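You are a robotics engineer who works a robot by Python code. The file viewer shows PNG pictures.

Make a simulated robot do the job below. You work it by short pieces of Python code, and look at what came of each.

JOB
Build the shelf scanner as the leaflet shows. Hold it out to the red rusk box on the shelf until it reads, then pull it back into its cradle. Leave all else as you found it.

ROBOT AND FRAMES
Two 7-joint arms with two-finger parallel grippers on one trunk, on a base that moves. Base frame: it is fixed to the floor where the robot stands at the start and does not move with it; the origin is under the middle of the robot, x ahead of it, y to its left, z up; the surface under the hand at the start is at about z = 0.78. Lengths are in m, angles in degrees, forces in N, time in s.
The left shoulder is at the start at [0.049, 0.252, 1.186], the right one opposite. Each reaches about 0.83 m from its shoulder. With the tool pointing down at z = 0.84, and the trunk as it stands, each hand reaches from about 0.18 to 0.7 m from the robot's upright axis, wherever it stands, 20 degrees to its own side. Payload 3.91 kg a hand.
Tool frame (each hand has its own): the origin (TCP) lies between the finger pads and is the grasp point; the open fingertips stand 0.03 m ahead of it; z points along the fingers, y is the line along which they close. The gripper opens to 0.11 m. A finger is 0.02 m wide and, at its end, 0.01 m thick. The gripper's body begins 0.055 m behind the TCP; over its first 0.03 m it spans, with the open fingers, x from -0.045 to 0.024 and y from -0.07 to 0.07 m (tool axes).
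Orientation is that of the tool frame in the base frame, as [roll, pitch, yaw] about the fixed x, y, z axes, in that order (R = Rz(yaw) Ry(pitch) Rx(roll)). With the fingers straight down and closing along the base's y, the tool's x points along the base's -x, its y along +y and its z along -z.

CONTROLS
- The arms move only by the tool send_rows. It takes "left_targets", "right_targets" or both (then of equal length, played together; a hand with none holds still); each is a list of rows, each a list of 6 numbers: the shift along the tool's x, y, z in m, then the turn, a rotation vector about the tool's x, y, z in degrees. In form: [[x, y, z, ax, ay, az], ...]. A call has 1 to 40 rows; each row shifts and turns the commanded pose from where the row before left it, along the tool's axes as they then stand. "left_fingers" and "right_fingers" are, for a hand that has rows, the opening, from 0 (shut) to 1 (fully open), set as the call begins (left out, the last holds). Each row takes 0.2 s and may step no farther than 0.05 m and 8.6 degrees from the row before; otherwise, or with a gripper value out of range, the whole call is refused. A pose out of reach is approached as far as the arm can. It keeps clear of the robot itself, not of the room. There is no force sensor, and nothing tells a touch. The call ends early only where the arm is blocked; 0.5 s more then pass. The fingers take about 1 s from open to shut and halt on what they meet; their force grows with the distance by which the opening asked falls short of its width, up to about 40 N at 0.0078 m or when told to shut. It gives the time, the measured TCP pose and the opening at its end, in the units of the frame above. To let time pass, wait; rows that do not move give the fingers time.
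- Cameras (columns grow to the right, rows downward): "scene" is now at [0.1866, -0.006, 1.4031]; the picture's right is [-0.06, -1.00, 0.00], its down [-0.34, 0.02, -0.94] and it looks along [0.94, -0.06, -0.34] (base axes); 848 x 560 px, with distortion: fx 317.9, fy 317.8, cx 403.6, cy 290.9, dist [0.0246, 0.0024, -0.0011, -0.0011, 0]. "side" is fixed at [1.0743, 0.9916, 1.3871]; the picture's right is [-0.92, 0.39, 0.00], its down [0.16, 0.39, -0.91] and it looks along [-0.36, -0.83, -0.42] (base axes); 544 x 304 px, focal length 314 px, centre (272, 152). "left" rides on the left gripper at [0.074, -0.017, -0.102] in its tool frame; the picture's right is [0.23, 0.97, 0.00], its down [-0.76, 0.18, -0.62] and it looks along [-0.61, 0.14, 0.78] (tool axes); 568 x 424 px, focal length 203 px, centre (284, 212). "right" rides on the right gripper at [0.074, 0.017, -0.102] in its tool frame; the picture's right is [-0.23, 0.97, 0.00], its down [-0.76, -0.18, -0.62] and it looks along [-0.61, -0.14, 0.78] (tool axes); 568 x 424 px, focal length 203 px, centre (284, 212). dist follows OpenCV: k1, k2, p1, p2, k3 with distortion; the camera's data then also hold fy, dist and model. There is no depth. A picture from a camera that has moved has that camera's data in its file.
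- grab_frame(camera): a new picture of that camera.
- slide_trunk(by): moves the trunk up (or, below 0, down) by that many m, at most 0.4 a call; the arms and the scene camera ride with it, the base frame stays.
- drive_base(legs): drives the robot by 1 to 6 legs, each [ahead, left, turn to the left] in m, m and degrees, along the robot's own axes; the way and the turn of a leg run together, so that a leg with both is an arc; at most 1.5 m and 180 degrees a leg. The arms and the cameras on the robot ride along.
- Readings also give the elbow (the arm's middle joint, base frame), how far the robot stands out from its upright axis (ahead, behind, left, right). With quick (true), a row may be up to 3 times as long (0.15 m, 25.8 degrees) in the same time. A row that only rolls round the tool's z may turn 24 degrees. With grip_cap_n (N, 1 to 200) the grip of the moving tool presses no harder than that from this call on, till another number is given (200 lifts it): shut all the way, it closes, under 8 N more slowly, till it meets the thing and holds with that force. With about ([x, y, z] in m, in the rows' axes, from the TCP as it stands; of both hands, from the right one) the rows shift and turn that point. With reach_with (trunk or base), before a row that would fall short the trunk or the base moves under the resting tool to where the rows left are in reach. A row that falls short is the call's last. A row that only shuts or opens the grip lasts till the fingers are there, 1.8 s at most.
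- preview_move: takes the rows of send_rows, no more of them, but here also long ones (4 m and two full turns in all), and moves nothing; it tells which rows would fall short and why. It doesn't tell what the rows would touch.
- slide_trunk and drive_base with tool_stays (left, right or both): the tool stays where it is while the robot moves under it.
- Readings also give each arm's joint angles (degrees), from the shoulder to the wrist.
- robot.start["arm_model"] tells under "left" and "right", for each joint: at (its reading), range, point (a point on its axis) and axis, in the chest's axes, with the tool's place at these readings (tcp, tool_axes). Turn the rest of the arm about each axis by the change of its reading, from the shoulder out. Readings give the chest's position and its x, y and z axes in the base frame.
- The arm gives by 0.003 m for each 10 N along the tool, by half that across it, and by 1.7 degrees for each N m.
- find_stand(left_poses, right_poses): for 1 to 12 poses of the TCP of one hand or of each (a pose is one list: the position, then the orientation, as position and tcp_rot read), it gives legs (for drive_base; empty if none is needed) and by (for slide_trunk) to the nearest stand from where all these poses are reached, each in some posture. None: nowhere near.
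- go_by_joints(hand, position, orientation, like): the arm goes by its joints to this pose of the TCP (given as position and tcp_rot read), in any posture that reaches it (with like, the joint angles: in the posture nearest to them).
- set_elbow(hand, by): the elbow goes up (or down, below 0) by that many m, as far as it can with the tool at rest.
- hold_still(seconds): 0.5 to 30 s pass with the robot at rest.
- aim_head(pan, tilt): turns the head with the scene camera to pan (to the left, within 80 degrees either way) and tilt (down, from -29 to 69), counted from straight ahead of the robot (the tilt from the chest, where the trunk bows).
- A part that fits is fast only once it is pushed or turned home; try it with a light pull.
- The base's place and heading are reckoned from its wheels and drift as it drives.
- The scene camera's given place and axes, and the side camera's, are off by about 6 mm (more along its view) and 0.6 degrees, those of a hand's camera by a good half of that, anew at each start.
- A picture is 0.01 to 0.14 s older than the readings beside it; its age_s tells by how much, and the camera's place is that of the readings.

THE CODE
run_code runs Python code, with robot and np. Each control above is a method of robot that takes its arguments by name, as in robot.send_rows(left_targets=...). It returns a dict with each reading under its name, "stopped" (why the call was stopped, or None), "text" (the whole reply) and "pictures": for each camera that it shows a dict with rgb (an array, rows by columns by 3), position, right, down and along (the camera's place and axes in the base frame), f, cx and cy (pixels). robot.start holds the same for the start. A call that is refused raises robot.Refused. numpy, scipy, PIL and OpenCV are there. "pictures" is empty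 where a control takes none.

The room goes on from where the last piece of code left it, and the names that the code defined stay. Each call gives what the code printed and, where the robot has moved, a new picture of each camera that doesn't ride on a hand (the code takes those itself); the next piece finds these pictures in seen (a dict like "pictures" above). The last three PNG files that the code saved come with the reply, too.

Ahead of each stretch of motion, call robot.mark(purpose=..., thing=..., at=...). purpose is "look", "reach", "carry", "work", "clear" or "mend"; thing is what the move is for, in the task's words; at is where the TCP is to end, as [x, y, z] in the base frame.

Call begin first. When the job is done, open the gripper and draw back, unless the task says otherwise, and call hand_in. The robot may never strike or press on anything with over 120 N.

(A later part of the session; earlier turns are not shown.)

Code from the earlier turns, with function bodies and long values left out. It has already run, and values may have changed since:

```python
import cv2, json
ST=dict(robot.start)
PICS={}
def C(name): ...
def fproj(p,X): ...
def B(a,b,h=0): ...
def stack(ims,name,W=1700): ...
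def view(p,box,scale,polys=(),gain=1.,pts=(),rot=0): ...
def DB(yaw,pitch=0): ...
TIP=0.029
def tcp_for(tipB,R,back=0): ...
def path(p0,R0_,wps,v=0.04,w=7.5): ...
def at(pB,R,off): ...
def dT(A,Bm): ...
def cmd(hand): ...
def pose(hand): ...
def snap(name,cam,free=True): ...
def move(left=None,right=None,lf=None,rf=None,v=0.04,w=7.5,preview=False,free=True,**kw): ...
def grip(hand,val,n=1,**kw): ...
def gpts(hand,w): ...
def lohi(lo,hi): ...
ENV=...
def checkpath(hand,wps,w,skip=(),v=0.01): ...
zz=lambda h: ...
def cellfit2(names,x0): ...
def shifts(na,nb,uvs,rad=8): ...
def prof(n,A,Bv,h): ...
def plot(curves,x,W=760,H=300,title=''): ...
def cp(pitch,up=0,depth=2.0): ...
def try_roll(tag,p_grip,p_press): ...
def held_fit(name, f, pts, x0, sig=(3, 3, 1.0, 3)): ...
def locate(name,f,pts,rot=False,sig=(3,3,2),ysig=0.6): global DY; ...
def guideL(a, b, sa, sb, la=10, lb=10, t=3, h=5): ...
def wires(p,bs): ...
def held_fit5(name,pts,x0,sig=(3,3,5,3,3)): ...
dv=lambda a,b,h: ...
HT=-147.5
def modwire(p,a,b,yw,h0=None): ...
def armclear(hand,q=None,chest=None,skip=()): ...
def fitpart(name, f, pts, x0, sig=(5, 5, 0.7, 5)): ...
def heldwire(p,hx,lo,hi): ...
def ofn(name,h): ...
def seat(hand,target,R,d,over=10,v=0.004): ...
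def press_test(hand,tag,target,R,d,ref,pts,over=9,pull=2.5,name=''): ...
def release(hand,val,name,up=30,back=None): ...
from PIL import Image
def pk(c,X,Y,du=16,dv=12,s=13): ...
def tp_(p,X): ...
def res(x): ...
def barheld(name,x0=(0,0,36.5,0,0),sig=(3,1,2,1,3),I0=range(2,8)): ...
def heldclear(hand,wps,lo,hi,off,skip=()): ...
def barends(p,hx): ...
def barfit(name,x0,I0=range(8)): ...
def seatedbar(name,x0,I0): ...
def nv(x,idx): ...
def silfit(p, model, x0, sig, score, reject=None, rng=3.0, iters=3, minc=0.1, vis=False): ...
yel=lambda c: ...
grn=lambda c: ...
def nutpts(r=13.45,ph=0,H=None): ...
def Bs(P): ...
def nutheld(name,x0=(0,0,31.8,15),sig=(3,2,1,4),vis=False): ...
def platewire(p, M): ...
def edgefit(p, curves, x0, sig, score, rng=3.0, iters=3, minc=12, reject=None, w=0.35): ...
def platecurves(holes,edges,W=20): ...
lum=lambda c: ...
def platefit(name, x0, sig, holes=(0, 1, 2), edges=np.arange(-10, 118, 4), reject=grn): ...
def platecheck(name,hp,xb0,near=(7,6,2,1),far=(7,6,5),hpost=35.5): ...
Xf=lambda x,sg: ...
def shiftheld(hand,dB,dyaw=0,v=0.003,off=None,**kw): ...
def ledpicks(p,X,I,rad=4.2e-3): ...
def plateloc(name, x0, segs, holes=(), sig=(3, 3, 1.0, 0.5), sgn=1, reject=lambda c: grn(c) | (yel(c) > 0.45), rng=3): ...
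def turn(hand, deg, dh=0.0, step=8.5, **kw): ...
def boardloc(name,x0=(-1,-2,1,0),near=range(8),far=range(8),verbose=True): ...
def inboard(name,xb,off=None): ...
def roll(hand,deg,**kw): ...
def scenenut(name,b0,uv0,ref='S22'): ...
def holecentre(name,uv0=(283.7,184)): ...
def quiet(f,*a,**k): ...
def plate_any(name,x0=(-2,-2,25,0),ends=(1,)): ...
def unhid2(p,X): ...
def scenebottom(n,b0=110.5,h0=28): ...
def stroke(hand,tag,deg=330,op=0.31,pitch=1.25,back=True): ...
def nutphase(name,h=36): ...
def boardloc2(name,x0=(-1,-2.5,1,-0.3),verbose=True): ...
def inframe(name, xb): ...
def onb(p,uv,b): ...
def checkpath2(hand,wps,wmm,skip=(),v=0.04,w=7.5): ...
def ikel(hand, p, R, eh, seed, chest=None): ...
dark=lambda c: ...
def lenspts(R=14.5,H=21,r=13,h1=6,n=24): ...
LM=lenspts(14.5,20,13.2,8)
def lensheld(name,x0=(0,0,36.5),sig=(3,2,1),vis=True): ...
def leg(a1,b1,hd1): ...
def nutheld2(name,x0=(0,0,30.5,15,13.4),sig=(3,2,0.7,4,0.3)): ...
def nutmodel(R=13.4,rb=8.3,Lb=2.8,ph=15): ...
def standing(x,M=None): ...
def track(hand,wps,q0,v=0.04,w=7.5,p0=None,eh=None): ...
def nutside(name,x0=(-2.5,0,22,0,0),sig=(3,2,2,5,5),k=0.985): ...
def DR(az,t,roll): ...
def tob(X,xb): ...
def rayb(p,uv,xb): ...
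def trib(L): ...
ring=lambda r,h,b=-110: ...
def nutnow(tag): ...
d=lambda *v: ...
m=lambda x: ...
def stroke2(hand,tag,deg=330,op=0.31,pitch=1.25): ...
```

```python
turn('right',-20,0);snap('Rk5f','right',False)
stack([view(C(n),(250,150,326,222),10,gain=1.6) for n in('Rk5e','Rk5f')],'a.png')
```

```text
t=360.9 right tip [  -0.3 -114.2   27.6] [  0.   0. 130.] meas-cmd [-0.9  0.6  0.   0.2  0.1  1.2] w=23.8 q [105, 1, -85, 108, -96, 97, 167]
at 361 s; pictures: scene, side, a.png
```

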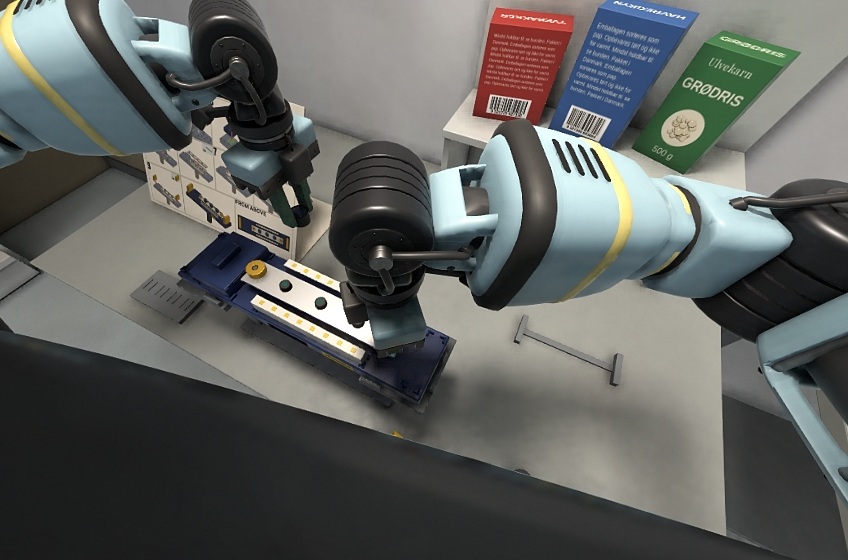

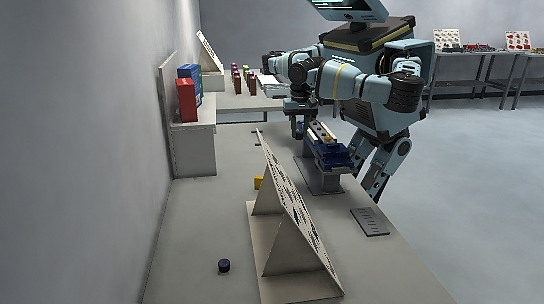

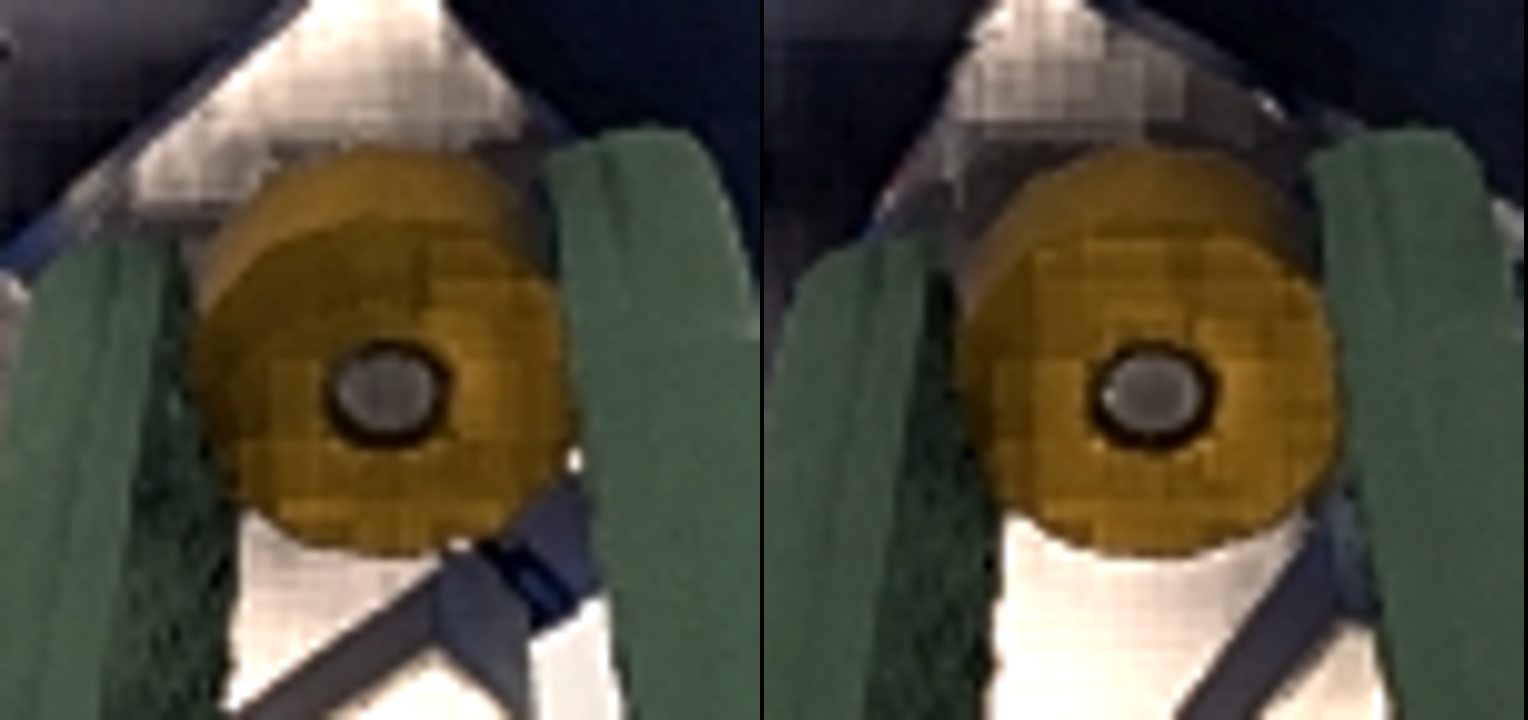

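```python
print(boardloc2('Rk5f'))
snap('Sk5','scene');print(boardloc('Sk5',(-0.2,-2.5,0,-0.4),near=range(1,8),far=range(5,8)))
print(list(PICS.keys()))
import os;print([f for f in os.listdir('.') if f.endswith('png')],[f for f in os.listdir('/tmp') if f.endswith('png')])
```

```text
Rk5f board [ 0.3  -3.06  2.72 -1.11] [0, 1] [0, 1, 2, 3, 4] med 0.06
[ 0.2974 -3.0553  2.7224 -1.1119]
Sk5 board [ 0.66 -1.96 -0.48 -0.95] 7 3 med 0.05
[ 0.6632 -1.9556 -0.4782 -0.9472]
['S0', 'S1', 'SD', 'L0', 'R0', 'L1', 'R1', 'SD1', 'S2', 'L2', 'R2', 'L3', 'L4', 'L5', 'L6', 'L7', 'L8', 'L9', 'L10', 'L11', 'S3', 'SD2', 'L12', 'Lc1', 'Lh1', 'Lp1', 'Lq1', 'L13', 'Lc2', 'Lh2', 'Lp2', 'Lq2', 'L14', 'Lc3', 'Lh3', 'SD3', 'S4', 'Lf1', 'SD4', 'Lf2', 'SD5', 'Lf3', 'Lf4', 'Lh3b', 'Lh3old', 'Lp3', 'Lq3', 'Lr3', 'Lp3b', 'Lq3b', 'Ls0', 'Ls1', 'Ls2', 'Ls3', 'Ls4', 'Ls5', 'Ls6', 'Ls7', 'Ls8', 'Lt0', 'Lt1', 'Lt2', 'Lt3', 'Lt4', 'Lt5', 'Lt6', 'Lt7', 'Lup', 'Luq', 'Lv0', 'Lv1', 'Lw0', 'Lw1', 'Lw2', 'Ld0', 'Ld1', 'Ld2', 'S5', 'SD6', 'Ld3', 'Ld4', 'Ld5', 'Ld6', 'Lm0', 'SD7', 'Lm1', 'Lm2', 'Lm3', 'S6', 'Lm4', 'Lm5p', 'Lm5q', 'Lm6', 'Lm7', 'Ln0', 'Ln1', 'Ln2', 'Ln3p', 'Lb0', 'Rm0', 'Rm1', 'Rm2', 'Rm3', 'Rm4', 'Rm5p', 'Rp0', 'S20', 'Lb1', 'Lb2', 'Lb3', 'Lb4', 'Lb5', 'Lc0', 'Lc4', 'Lu0', 'Lu1', 'Lu2', 'Lu3', 'S21', 'Rp1', 'Rp2', 'Rp3', 'Rp4', 'Rp5', 'Rp6', 'Rp7', 'Rp8', 'Rp9', 'Rn0', 'S22', 'Lu4', 'Lu5', 'Lu6', 'S23', 'Lu7', 'S24', 'Lu8', 'S25', 'Lu9', 'Lu10', 'S26', 'Lu11', 'Lu12', 'S27', 'Lu13', 'Lu14', 'S28', 'Lv1a', 'Lv1b', 'Lv1s', 'Lv2a', 'Lv2b', 'Lv2s', 'Lv3m', 'Lv3a', 'S29', 'Lv4b', 'S30', 'Lv4c', 'Lv4d', 'S31', 'Lv4e', 'S32', 'Lv4f', 'Lv5a', 'Lv5b', 'S33', 'D20', 'Le0', 'Le1', 'Le2', 'S40', 'Rn1', 'Le3', 'Rn2', 'Rn3', 'Rn4', 'Rn5', 'S41', 'D21', 'Rn6', 'Rn7', 'Sn7', 'Rn8', 'Rn9', 'Rn10', 'Sn10', 'Rn11',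 'Sn11', 'Rn12', 'Sn12', 'Rn13', 'Rn14', 'Sn14', 'Rn15', 'Rn16', 'Rn17', 'Rn18', 'Sn18', 'Rk2a', 'Rk2b', 'Rk3a', 'Rk3b', 'Rk4a', 'Rk4b', 'Rk5a', 'Rk5b', 'Rk5c', 'Rk5d', 'Rk5e', 'Rk5f', 'Sk5']
['r.png', 'a.png', 'c.png', 's.png', 'l.png', 'b.png'] ['a.png', 'c.png', 'b.png']
at 361 s; pictures: none, as the robot has not moved
```

```python
def leafim(name,s=3,b0=612,b1=189,t0=0,t1=1,gain=1.2):
    p=C(name);L=np.hypot(258-115,115-HT);W=int((b0-b1)*s);H=int(L*(t1-t0)*s)
    bb,tt=np.meshgrid(np.linspace(b0,b1,W),np.linspace(t1,t0,H))
    X=np.c_[115+143*tt.ravel(),bb.ravel(),HT+(115-HT)*tt.ravel()]
    uv=fproj(p,Bs(X)).reshape(H,W,2).astype(np.float32)-.5
    return Image.fromarray(cv2.remap(np.clip(p['rgb']*float(gain),0,255).astype(np.uint8),uv[...,0],uv[...,1],cv2.INTER_CUBIC))
best=[]
for n,q in PICS.items():
    try: p=C(n)
    except Exception: continue
    X=B(140,540,-100);c=(X-p['position'])
    if c@p['along']<0.02: continue
    uv=fproj(p,X)[0]
    if 20<uv[0]<p['rgb'].shape[1]-20 and 20<uv[1]<p['rgb'].shape[0]-20:
        e=np.linalg.norm(fproj(p,B(140,541,-100))[0]-uv)*np.linalg.norm(fproj(p,B(140.48,540,-99.12))[0]-uv)
        best.append((round(e,2),n))
print(sorted(best)[::-1][:25])
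```

```text
[(np.float64(1.35), 'L3'), (np.float64(1.34), 'L12'), (np.float64(1.1), 'L14'), (np.float64(1.03), 'L13'), (np.float64(0.44), 'Lb1'), (np.float64(0.43), 'Lb2'), (np.float64(0.32), 'Lb0'), (np.float64(0.3), 'Lu8'), (np.float64(0.28), 'L9'), (np.float64(0.28), 'L8'), (np.float64(0.28), 'L10'), (np.float64(0.27), 'L11'), (np.float64(0.26), 'Lq1'), (np.float64(0.26), 'Lp1'), (np.float64(0.26), 'L7'), (np.float64(0.26), 'L6'), (np.float64(0.25), 'Lq2'), (np.float64(0.25), 'Lp2'), (np.float64(0.25), 'Lh1'), (np.float64(0.24), 'S0'), (np.float64(0.24), 'Ls7'), (np.float64(0.24), 'Ls3'), (np.float64(0.24), 'Lr3'), (np.float64(0.24), 'Lq3b'), (np.float64(0.24), 'Lq3')]
at 361 s; pictures: none, as the robot has not moved
```

```python
leafim('L3',4,gain=1.3).save('a.png');leafim('L13',4,gain=1.3).save('b.png');leafim('S0',4).save('c.png')
```

```text
at 361 s; pictures: a.png, b.png, c.png
```

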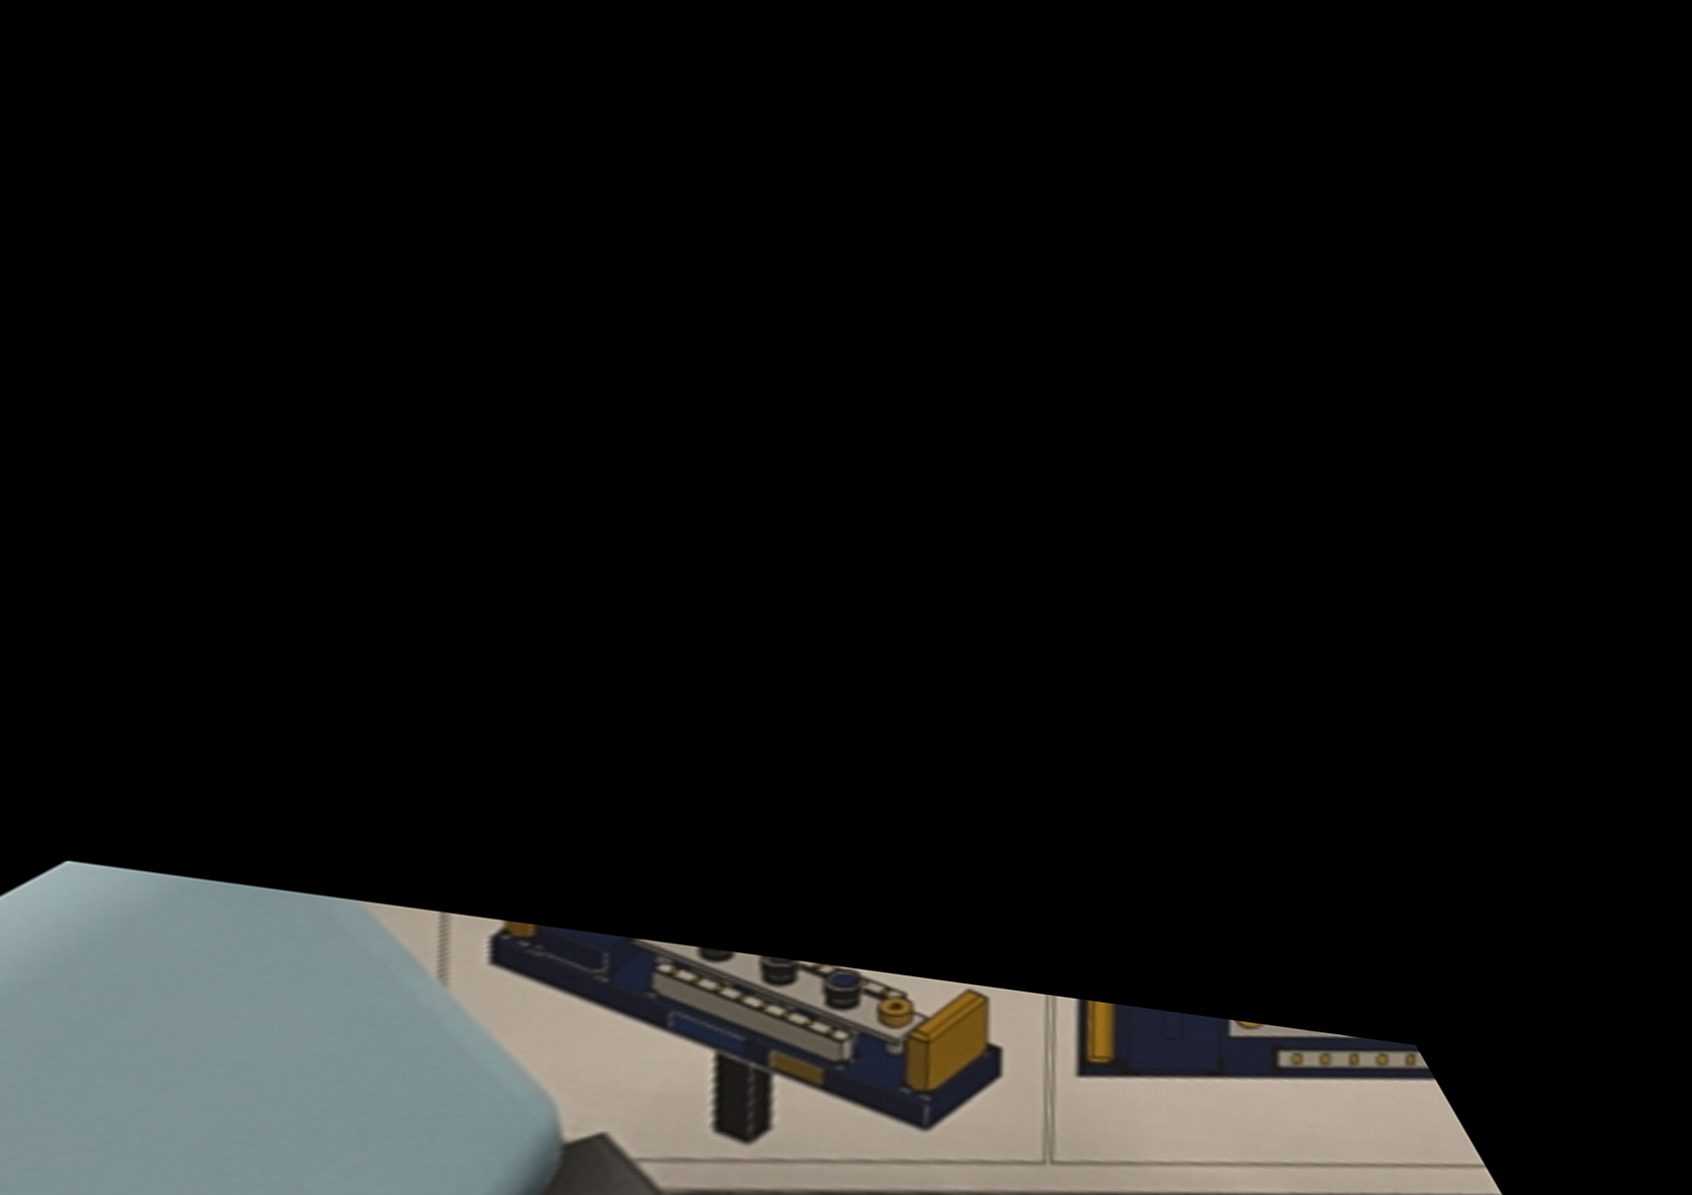

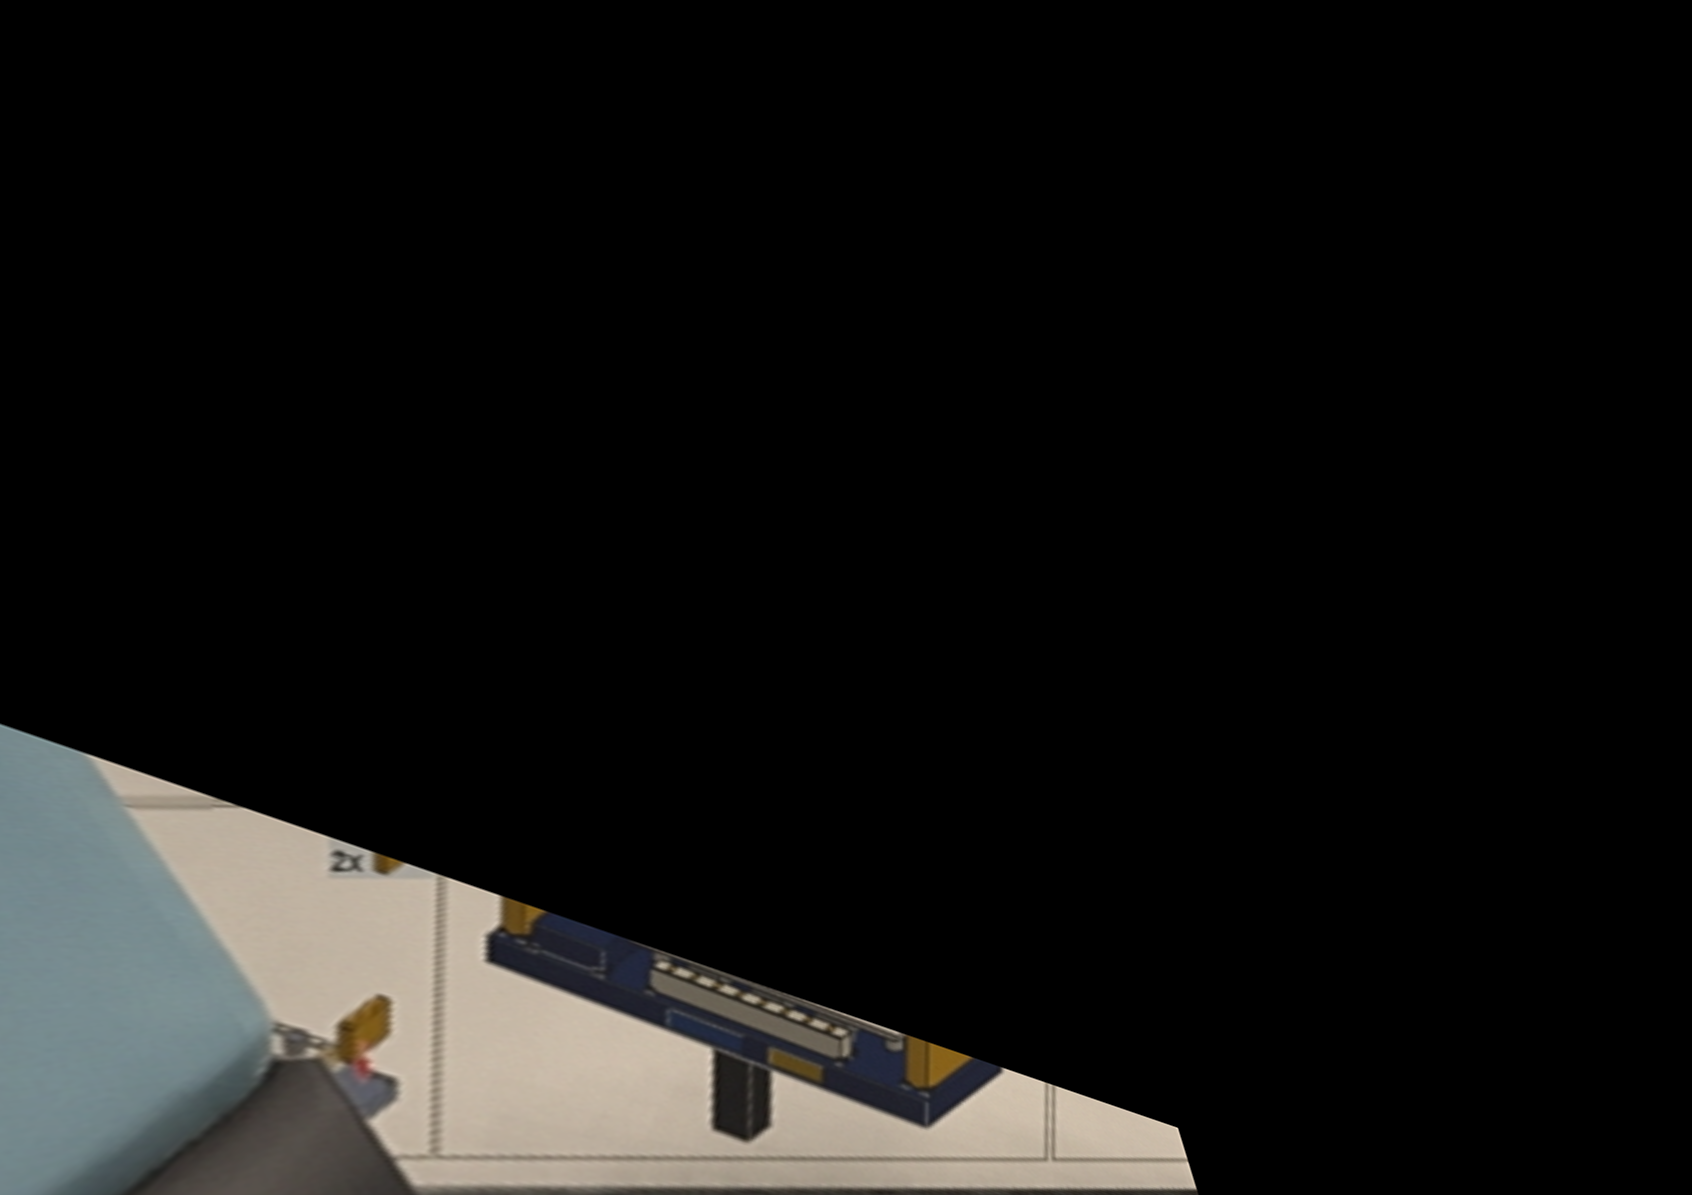

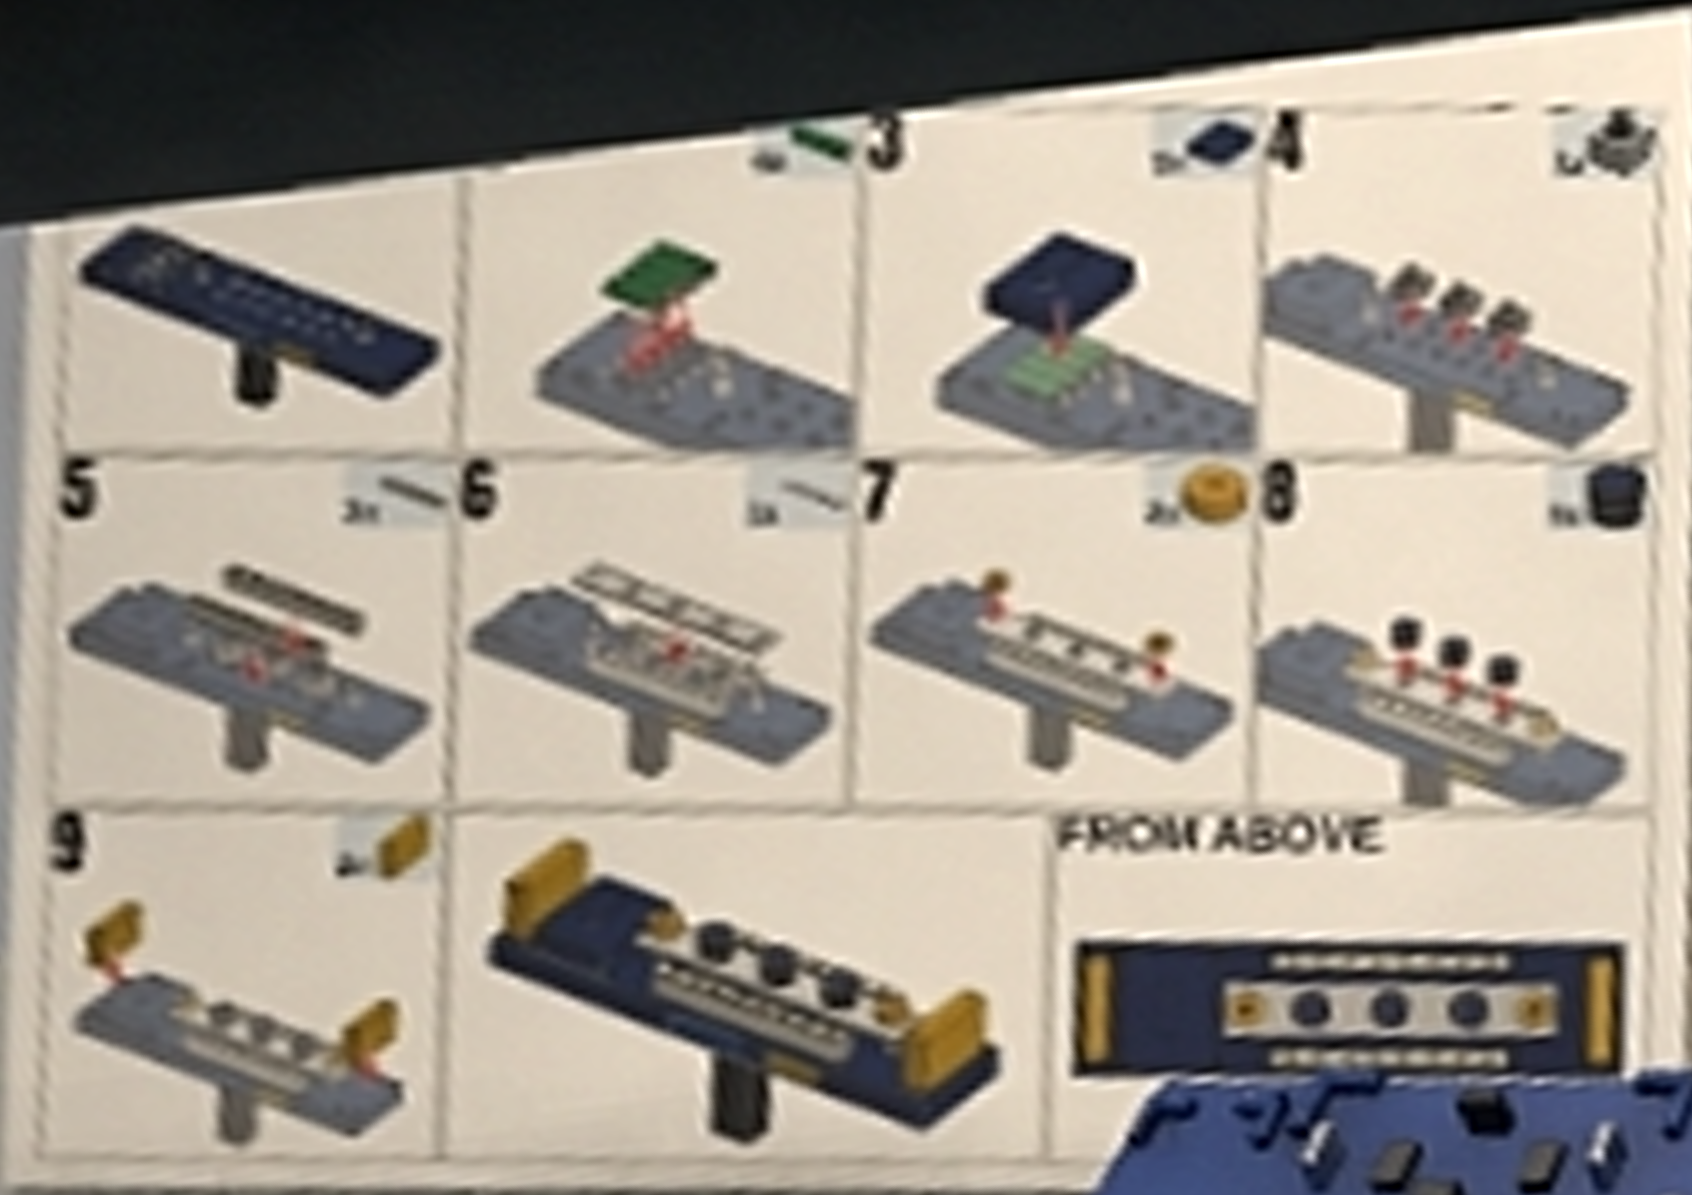

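```python
snap('Le4','left');xl=lensheld('Le4');xl3=lensheld('Le3',vis=False)
Image.open('/tmp/a.png').save('a.png')
print(ENV['lens2'])
TO=np.array([0,0,TIP]);HELDL=np.array([xl[0],xl[1],xl[2]])/1000
def rollpath(hand,keys,off):
    # keys: (a,b,h,yaw) with unwrapped yaw; split so that no leg turns over 90 degrees
    w=[]
    for k0,k1 in zip(keys[:-1],keys[1:]):
        k0,k1=np.array(k0,float),np.array(k1,float);n=max(1,int(np.ceil(abs(k1[3]-k0[3])/90)))
        for i in range(1,n+1):
            k=k0+(k1-k0)*i/n;w.append((at(k[:3],DB(k[3]),off),DB(k[3])))
    return w
for yw in(130+90,130+150,130+210):
    q,e=ikel('right',tcp_for((-53,-349.8,HT+7.5),DB(yw)),DB(yw),100,[80,30,-70,130,-80,80,0]);print(yw,np.round(q),round(e,2),armclear('right',q))
for yw in(180,200,220):
    q,e=ikel('left',at((0,-2,40),DB(yw),HELDL),DB(yw),250,[106,40,-80,107,-92,96,-150]);print(yw,np.round(q),round(e,2),armclear('left',q))
```

```text
sil [-2.29 -0.14 38.8 ] 40 rms 0.23
sil [-2.29 -0.15 38.77] 38 rms 0.21
(array([ 143.5 ,  124.5 , -136.75]), array([15.5 , 15.5 , 10.75]), array([[1., 0., 0.],
       [0., 1., 0.],
       [0., 0., 1.]]))
220 [  79.   41. -101.  141. -132.   90.   75.] 0.0 (137, 'cradleR', 11, array([  55., -638.,  100.]), array([ -53., -350.,   79.]))
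280 [  79.   41. -101.  141. -132.   90.   15.] 0.0 (137, 'cradleR', 11, array([  55., -638.,  100.]), array([ -53., -350.,   79.]))
340 [  79.   41. -101.  141. -132.   90.  -45.] 0.0 (137, 'cradleR', 11, array([  55., -638.,  100.]), array([ -53., -350.,   79.]))
180 [ 170.  -20. -147.  144. -159.    9. -172.] 157.62 (129, 'postR', 11, array([-101.,  -88.,  500.]), array([ -86., -109.,  192.]))
200 [ 170.  -18. -147.  144. -141.   13. -172.] 147.49 (133, 'postR', 11, array([-102.,  -73.,  504.]), array([ -83., -106.,  198.]))
220 [ 170.  -13. -147.  144. -123.   16. -172.] 134.59 (141, 'postR', 11, array([-103.,  -45.,  512.]), array([-77., -99., 209.]))
at 361 s; pictures: a.png, a.png
```

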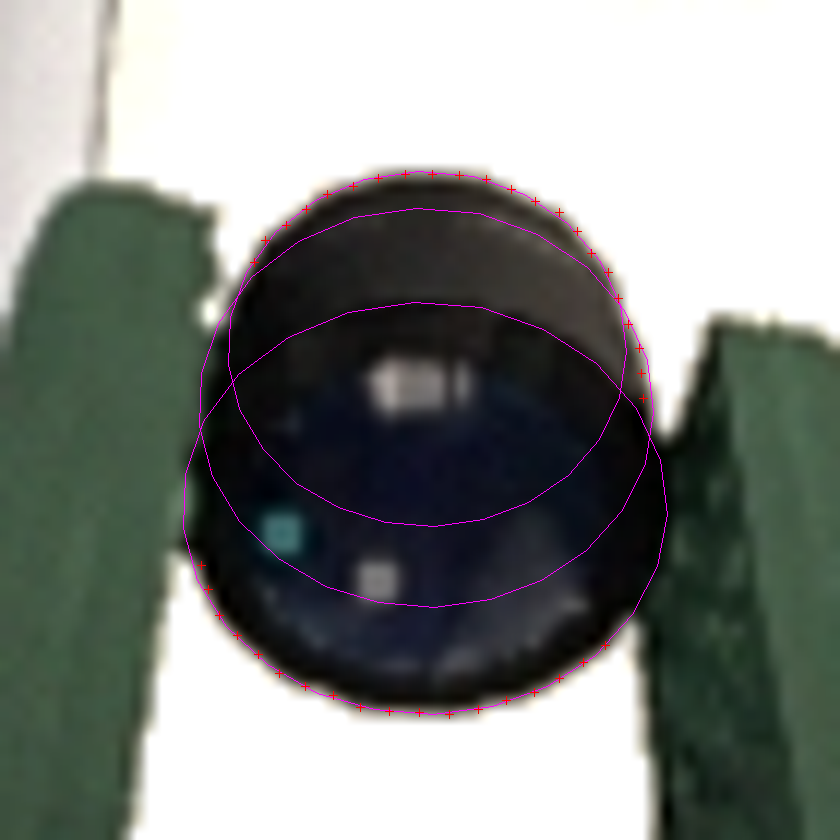

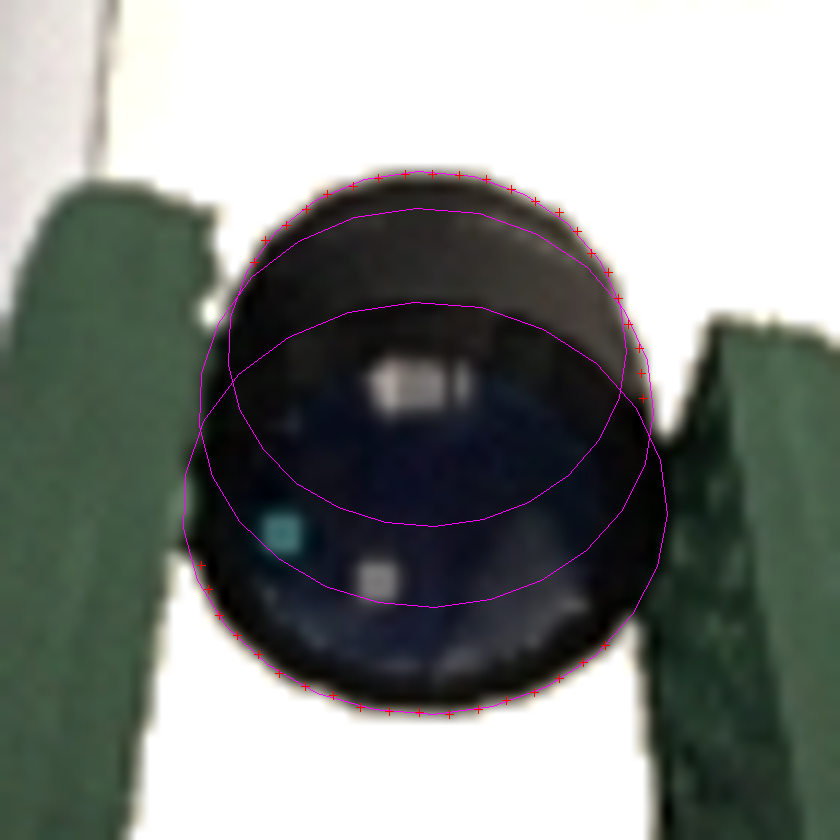

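```python
for yw in(200,230,262,280):
    q,e=ikel('left',at((0,-2,40),DB(yw),HELDL),DB(yw),250,ST['left_joint angles']);print(yw,np.round(q),round(e,2),armclear('left',q))
ps=C('Sk5');tp,tR=C('Le4')['tcp'];polys=[]
def fingerpolys(ps,tp,tR,w):
    polys=[]
    for s in(1,-1):
        lo=np.array([-10,s*w/2,0]);hi=np.array([10,s*(w/2+10),29])
        X=np.array([[i,j,k] for i in(lo[0],hi[0]) for j in(lo[1],hi[1]) for k in(lo[2],hi[2])])
        uv=fproj(ps,tp+X@tR.T/1000);polys+=[uv[[i,j]] for i in range(8) for j in range(i) if bin(i^j).count('1')==1]
    return polys
u,v=fproj(ps,tp+tR@[0,0,0.025])[0].astype(int);bx=(u-25,v-25,u+25,v+25);ims=[view(ps,bx,11,gain=2)]
for off in((-2.3,0,38.8),(-1,0,36.6)):
    uv=fproj(ps,tp+(LM*[1,1,-1]+off)@tR.T/1000)
    ims.append(view(ps,bx,11,gain=2,polys=fingerpolys(ps,tp,tR,28)+[uv[[*range(k,k+24),k]] for k in(0,48)]))
stack(ims,'a.png')
```

```text
200 [111.  49. -85. 133. -88.  93.  92.] 0.0 (169, 'nutL', 7, array([-123.,  280.,  250.]), array([  2.,  -1., 269.]))
230 [111.  50. -85. 133. -88.  93. 122.] 0.0 (169, 'nutL', 7, array([-124.,  281.,  250.]), array([  2.,  -0., 269.]))
262 [111.  50. -85. 133. -88.  93. 154.] 0.0 (169, 'nutL', 7, array([-125.,  282.,  250.]), array([  0.,   0., 269.]))
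280 [111.  50. -85. 134. -88.  93. 172.] 0.0 (169, 'nutL', 7, array([-125.,  282.,  250.]), array([ -0.,   0., 269.]))
at 361 s; pictures: a.png
```

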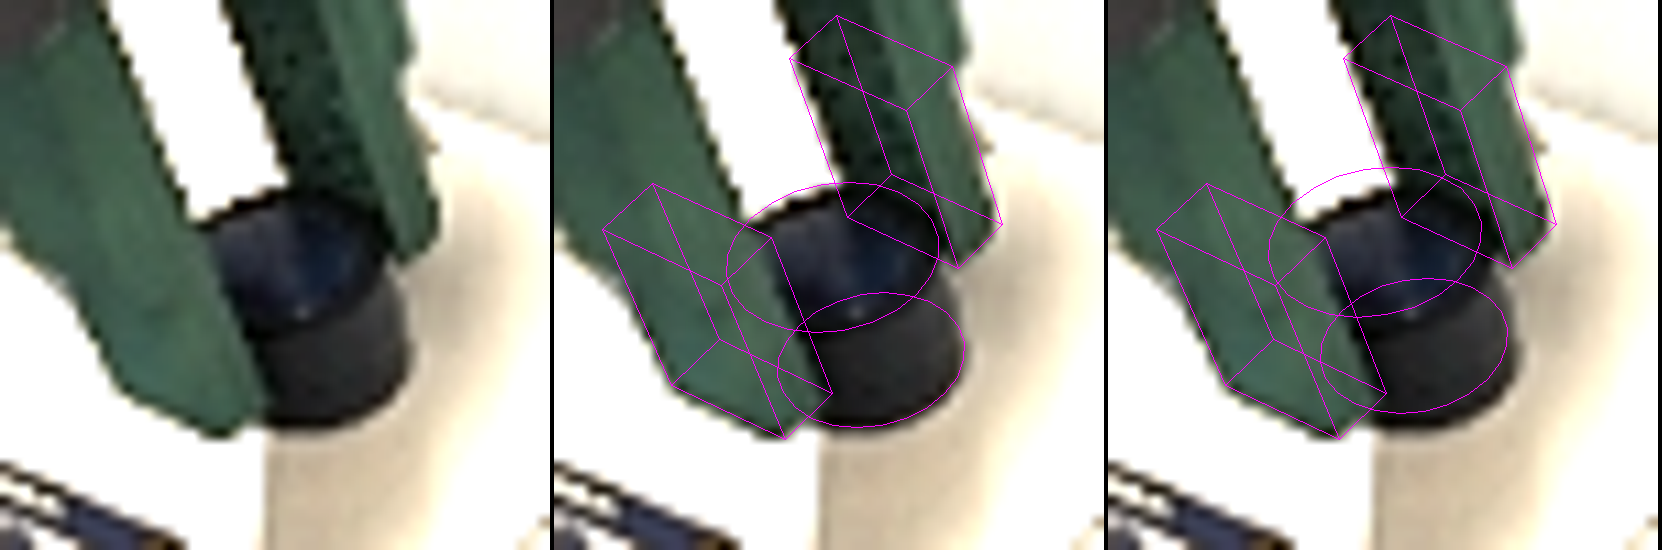

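```python
HELDL=np.array([-2.3,-0.1,38.8])/1000
L1=np.array([-53,-349.8])
wr=rollpath('right',[(-0.3,-114.2,27.6,130),(-0.3,-116,62,131),(-20,-200,62,175),(-45,-310,0,240),(*L1,-70,275),(*L1,HT+42,280)],TO)
wl=[(at((107,107,45),DB(267),HELDL),DB(267),0.003),(at((70,70,58),DB(266),HELDL),DB(266),0.008),(at((10,8,54),DB(265),HELDL),DB(265),0.008),(at((-0.3,-2.5,38),DB(265),HELDL),DB(265),0.005)]
ENV.pop('lens2',None)
checkpath2('right',wr,42,skip=('postR',),v=0.03,w=8.4);checkpath2('left',wl,28,v=0.03)
print(len(path(*pose('left'),wl,0.03,8.4)),len(path(*pose('right'),wr,0.03,8.4)))
r=move(left=wl,right=wr,preview=True,v=0.03,w=8.4)
```

```text
least room 17.2 m-60 tip row 0 of 23 [17, 29, 35, 35, 35, 37, 44, 53, 48, 45, 47, 52, 57, 66, 79, 93, 99, 99, 99, 98, 91, 82, 70]
least room 16.8 m0 tip row 26 of 27 [47, 49, 50, 50, 48, 45, 44, 43, 43, 43, 44, 43, 41, 38, 36, 35, 34, 34, 34, 33, 33, 32, 29, 26, 23, 20, 16]
27 23
27 rows: right hand would fall short: row 16, 17, 18, 19, 20, 21 (row 16: joint 4 at its end (1 is at the shoulder); short by 0.017 m and 8.0 degrees; the last pose is in reach with the trunk moved by 0.05 m; with reach_with the robot looks for a place from which the rows are in reach)
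at 361 s; pictures: scene, side
```

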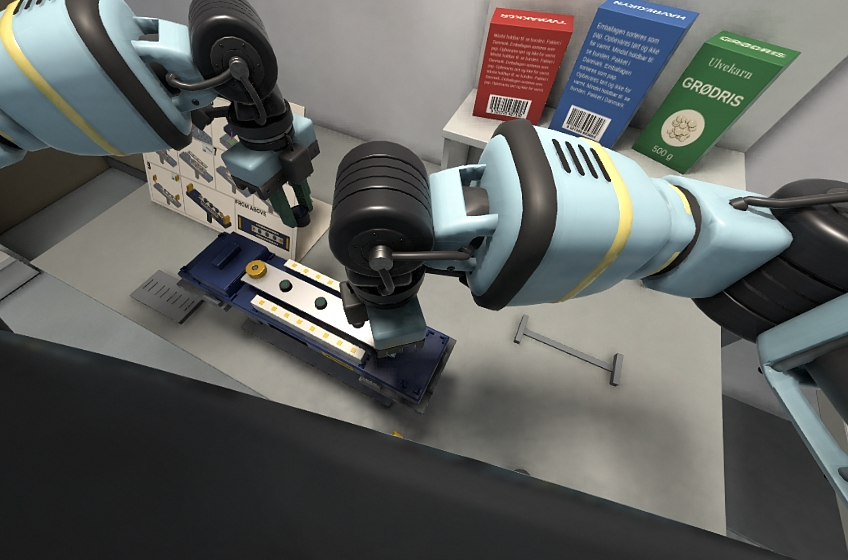

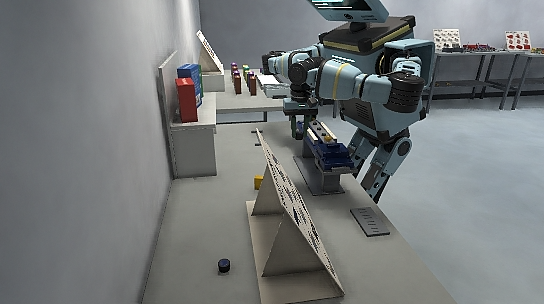

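```python
u41=np.array([np.cos(np.radians(41)),np.sin(np.radians(41))])
wr=rollpath('right',[(-0.3,-114.2,27.6,130),(-0.3,-116,62,138),(20,-200,66,205),(35,-280,20,275),(10,-305,-55,345),(*(L1+16*u41),HT+36,401)],TO)
wl=[(at((70,70,58),DB(266),HELDL),DB(266),0.005),(at((10,8,54),DB(265),HELDL),DB(265),0.007),(at((-0.3,-2.5,38),DB(265),HELDL),DB(265),0.004)]
checkpath2('right',wr,42,skip=('postR',),v=0.03,w=8.4)
print(len(path(*pose('left'),wl,0.03,8.4)),len(path(*pose('right'),wr,0.03,8.4)))
r=move(left=wl,right=wr+[(at((*L1,HT+8),DB(401),TO),DB(401))],preview=True,v=0.03,w=8.4)
PL=path(*pose('left'),wl,0.03,8.4);PR=path(*pose('right'),wr,0.03,8.4);GL,GR=gpts('left',28)[0],gpts('right',42)[0]
from scipy.spatial import cKDTree
def handgap(PL,PR,GL,GR):
    out=[]
    for i in range(max(len(PL),len(PR))):
        a,A=PL[min(i,len(PL)-1)];b,Bm=PR[min(i,len(PR)-1)]
        out.append(int(cKDTree(a*1000+GL@A.T).query(b*1000+GR@Bm.T)[0].min()))
    return out
print(handgap(PL,PR,GL,GR))
```

```text
least room 16.4 m-60 tip row 0 of 35 [16, 28, 35, 37, 37, 37, 39, 43, 48, 55, 54, 51, 50, 53, 58, 62, 68, 76, 80, 77, 74, 73, 72, 71, 70, 70, 69, 66, 67, 69, 69, 71, 75, 73, 64]
31 35
37 rows: every row is in reach
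[128, 126, 131, 138, 144, 150, 155, 161, 167, 174, 179, 182, 175, 170, 166, 163, 163, 165, 168, 167, 165, 165, 167, 172, 179, 190, 203, 209, 212, 215, 219, 225, 230, 236, 242]
at 361 s; pictures: scene, side
```

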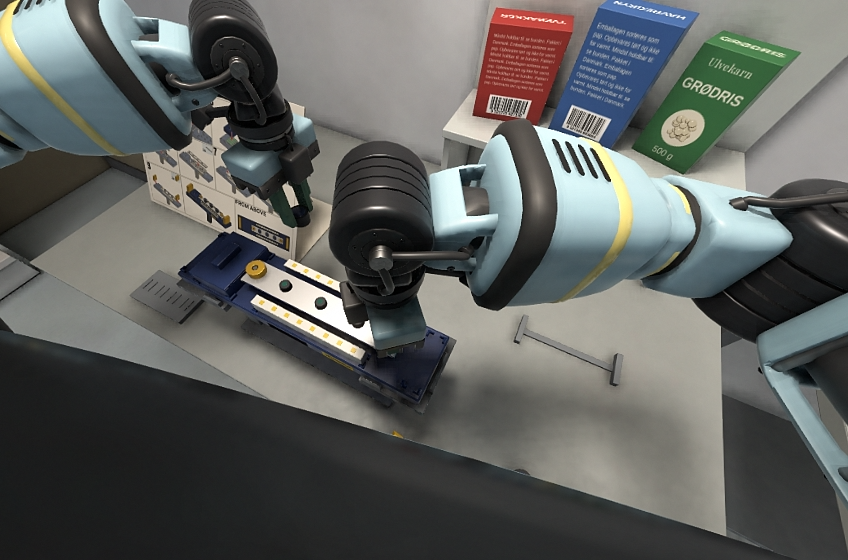

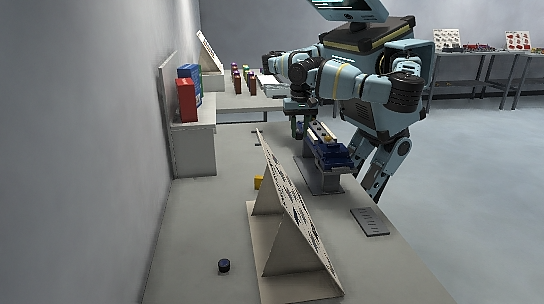

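```python
robot.mark(purpose='clear',thing='nut',at=tcp_for((-0.3,-116,62),DB(138)).tolist())
grip('right',0.38)
robot.mark(purpose='carry',thing='lens',at=at((-0.3,-2.5,24),DB(265),HELDL).tolist())
move(left=wl,right=wr,v=0.03,w=8.4)
snap('Le5','left');snap('Re5','right');snap('Se5','scene')
stack([view(C('Le5'),(0,0,568,424),1.48),view(C('Re5'),(0,0,568,424),1.48),view(C('Se5'),(220,230,440,380),5)],'a.png')
```

```text
t=361.4 right grip w=42.0 meas-cmd [ 0.4  0.9  0.3  0.1  0.  -0.1] None
t=368.8 left tip [-0.3 -0.8 48.6] [ -0.1  -0.1 -95.1] meas-cmd [-0.4 -1.2  1.3 -0.1  0.2 -0.1] w=28.0 q [106, 49, -80, 134, -89, 96, 157]
t=368.8 right tip [ -40.9 -339.2 -111.7] [-0. -0. 41.] meas-cmd [ 0.1  0.7 -1.8  0.1 -0.2  0.2] w=42.0 q [97, 37, -112, 142, -123, 82, -98]
at 369 s; pictures: scene, side, a.png
```

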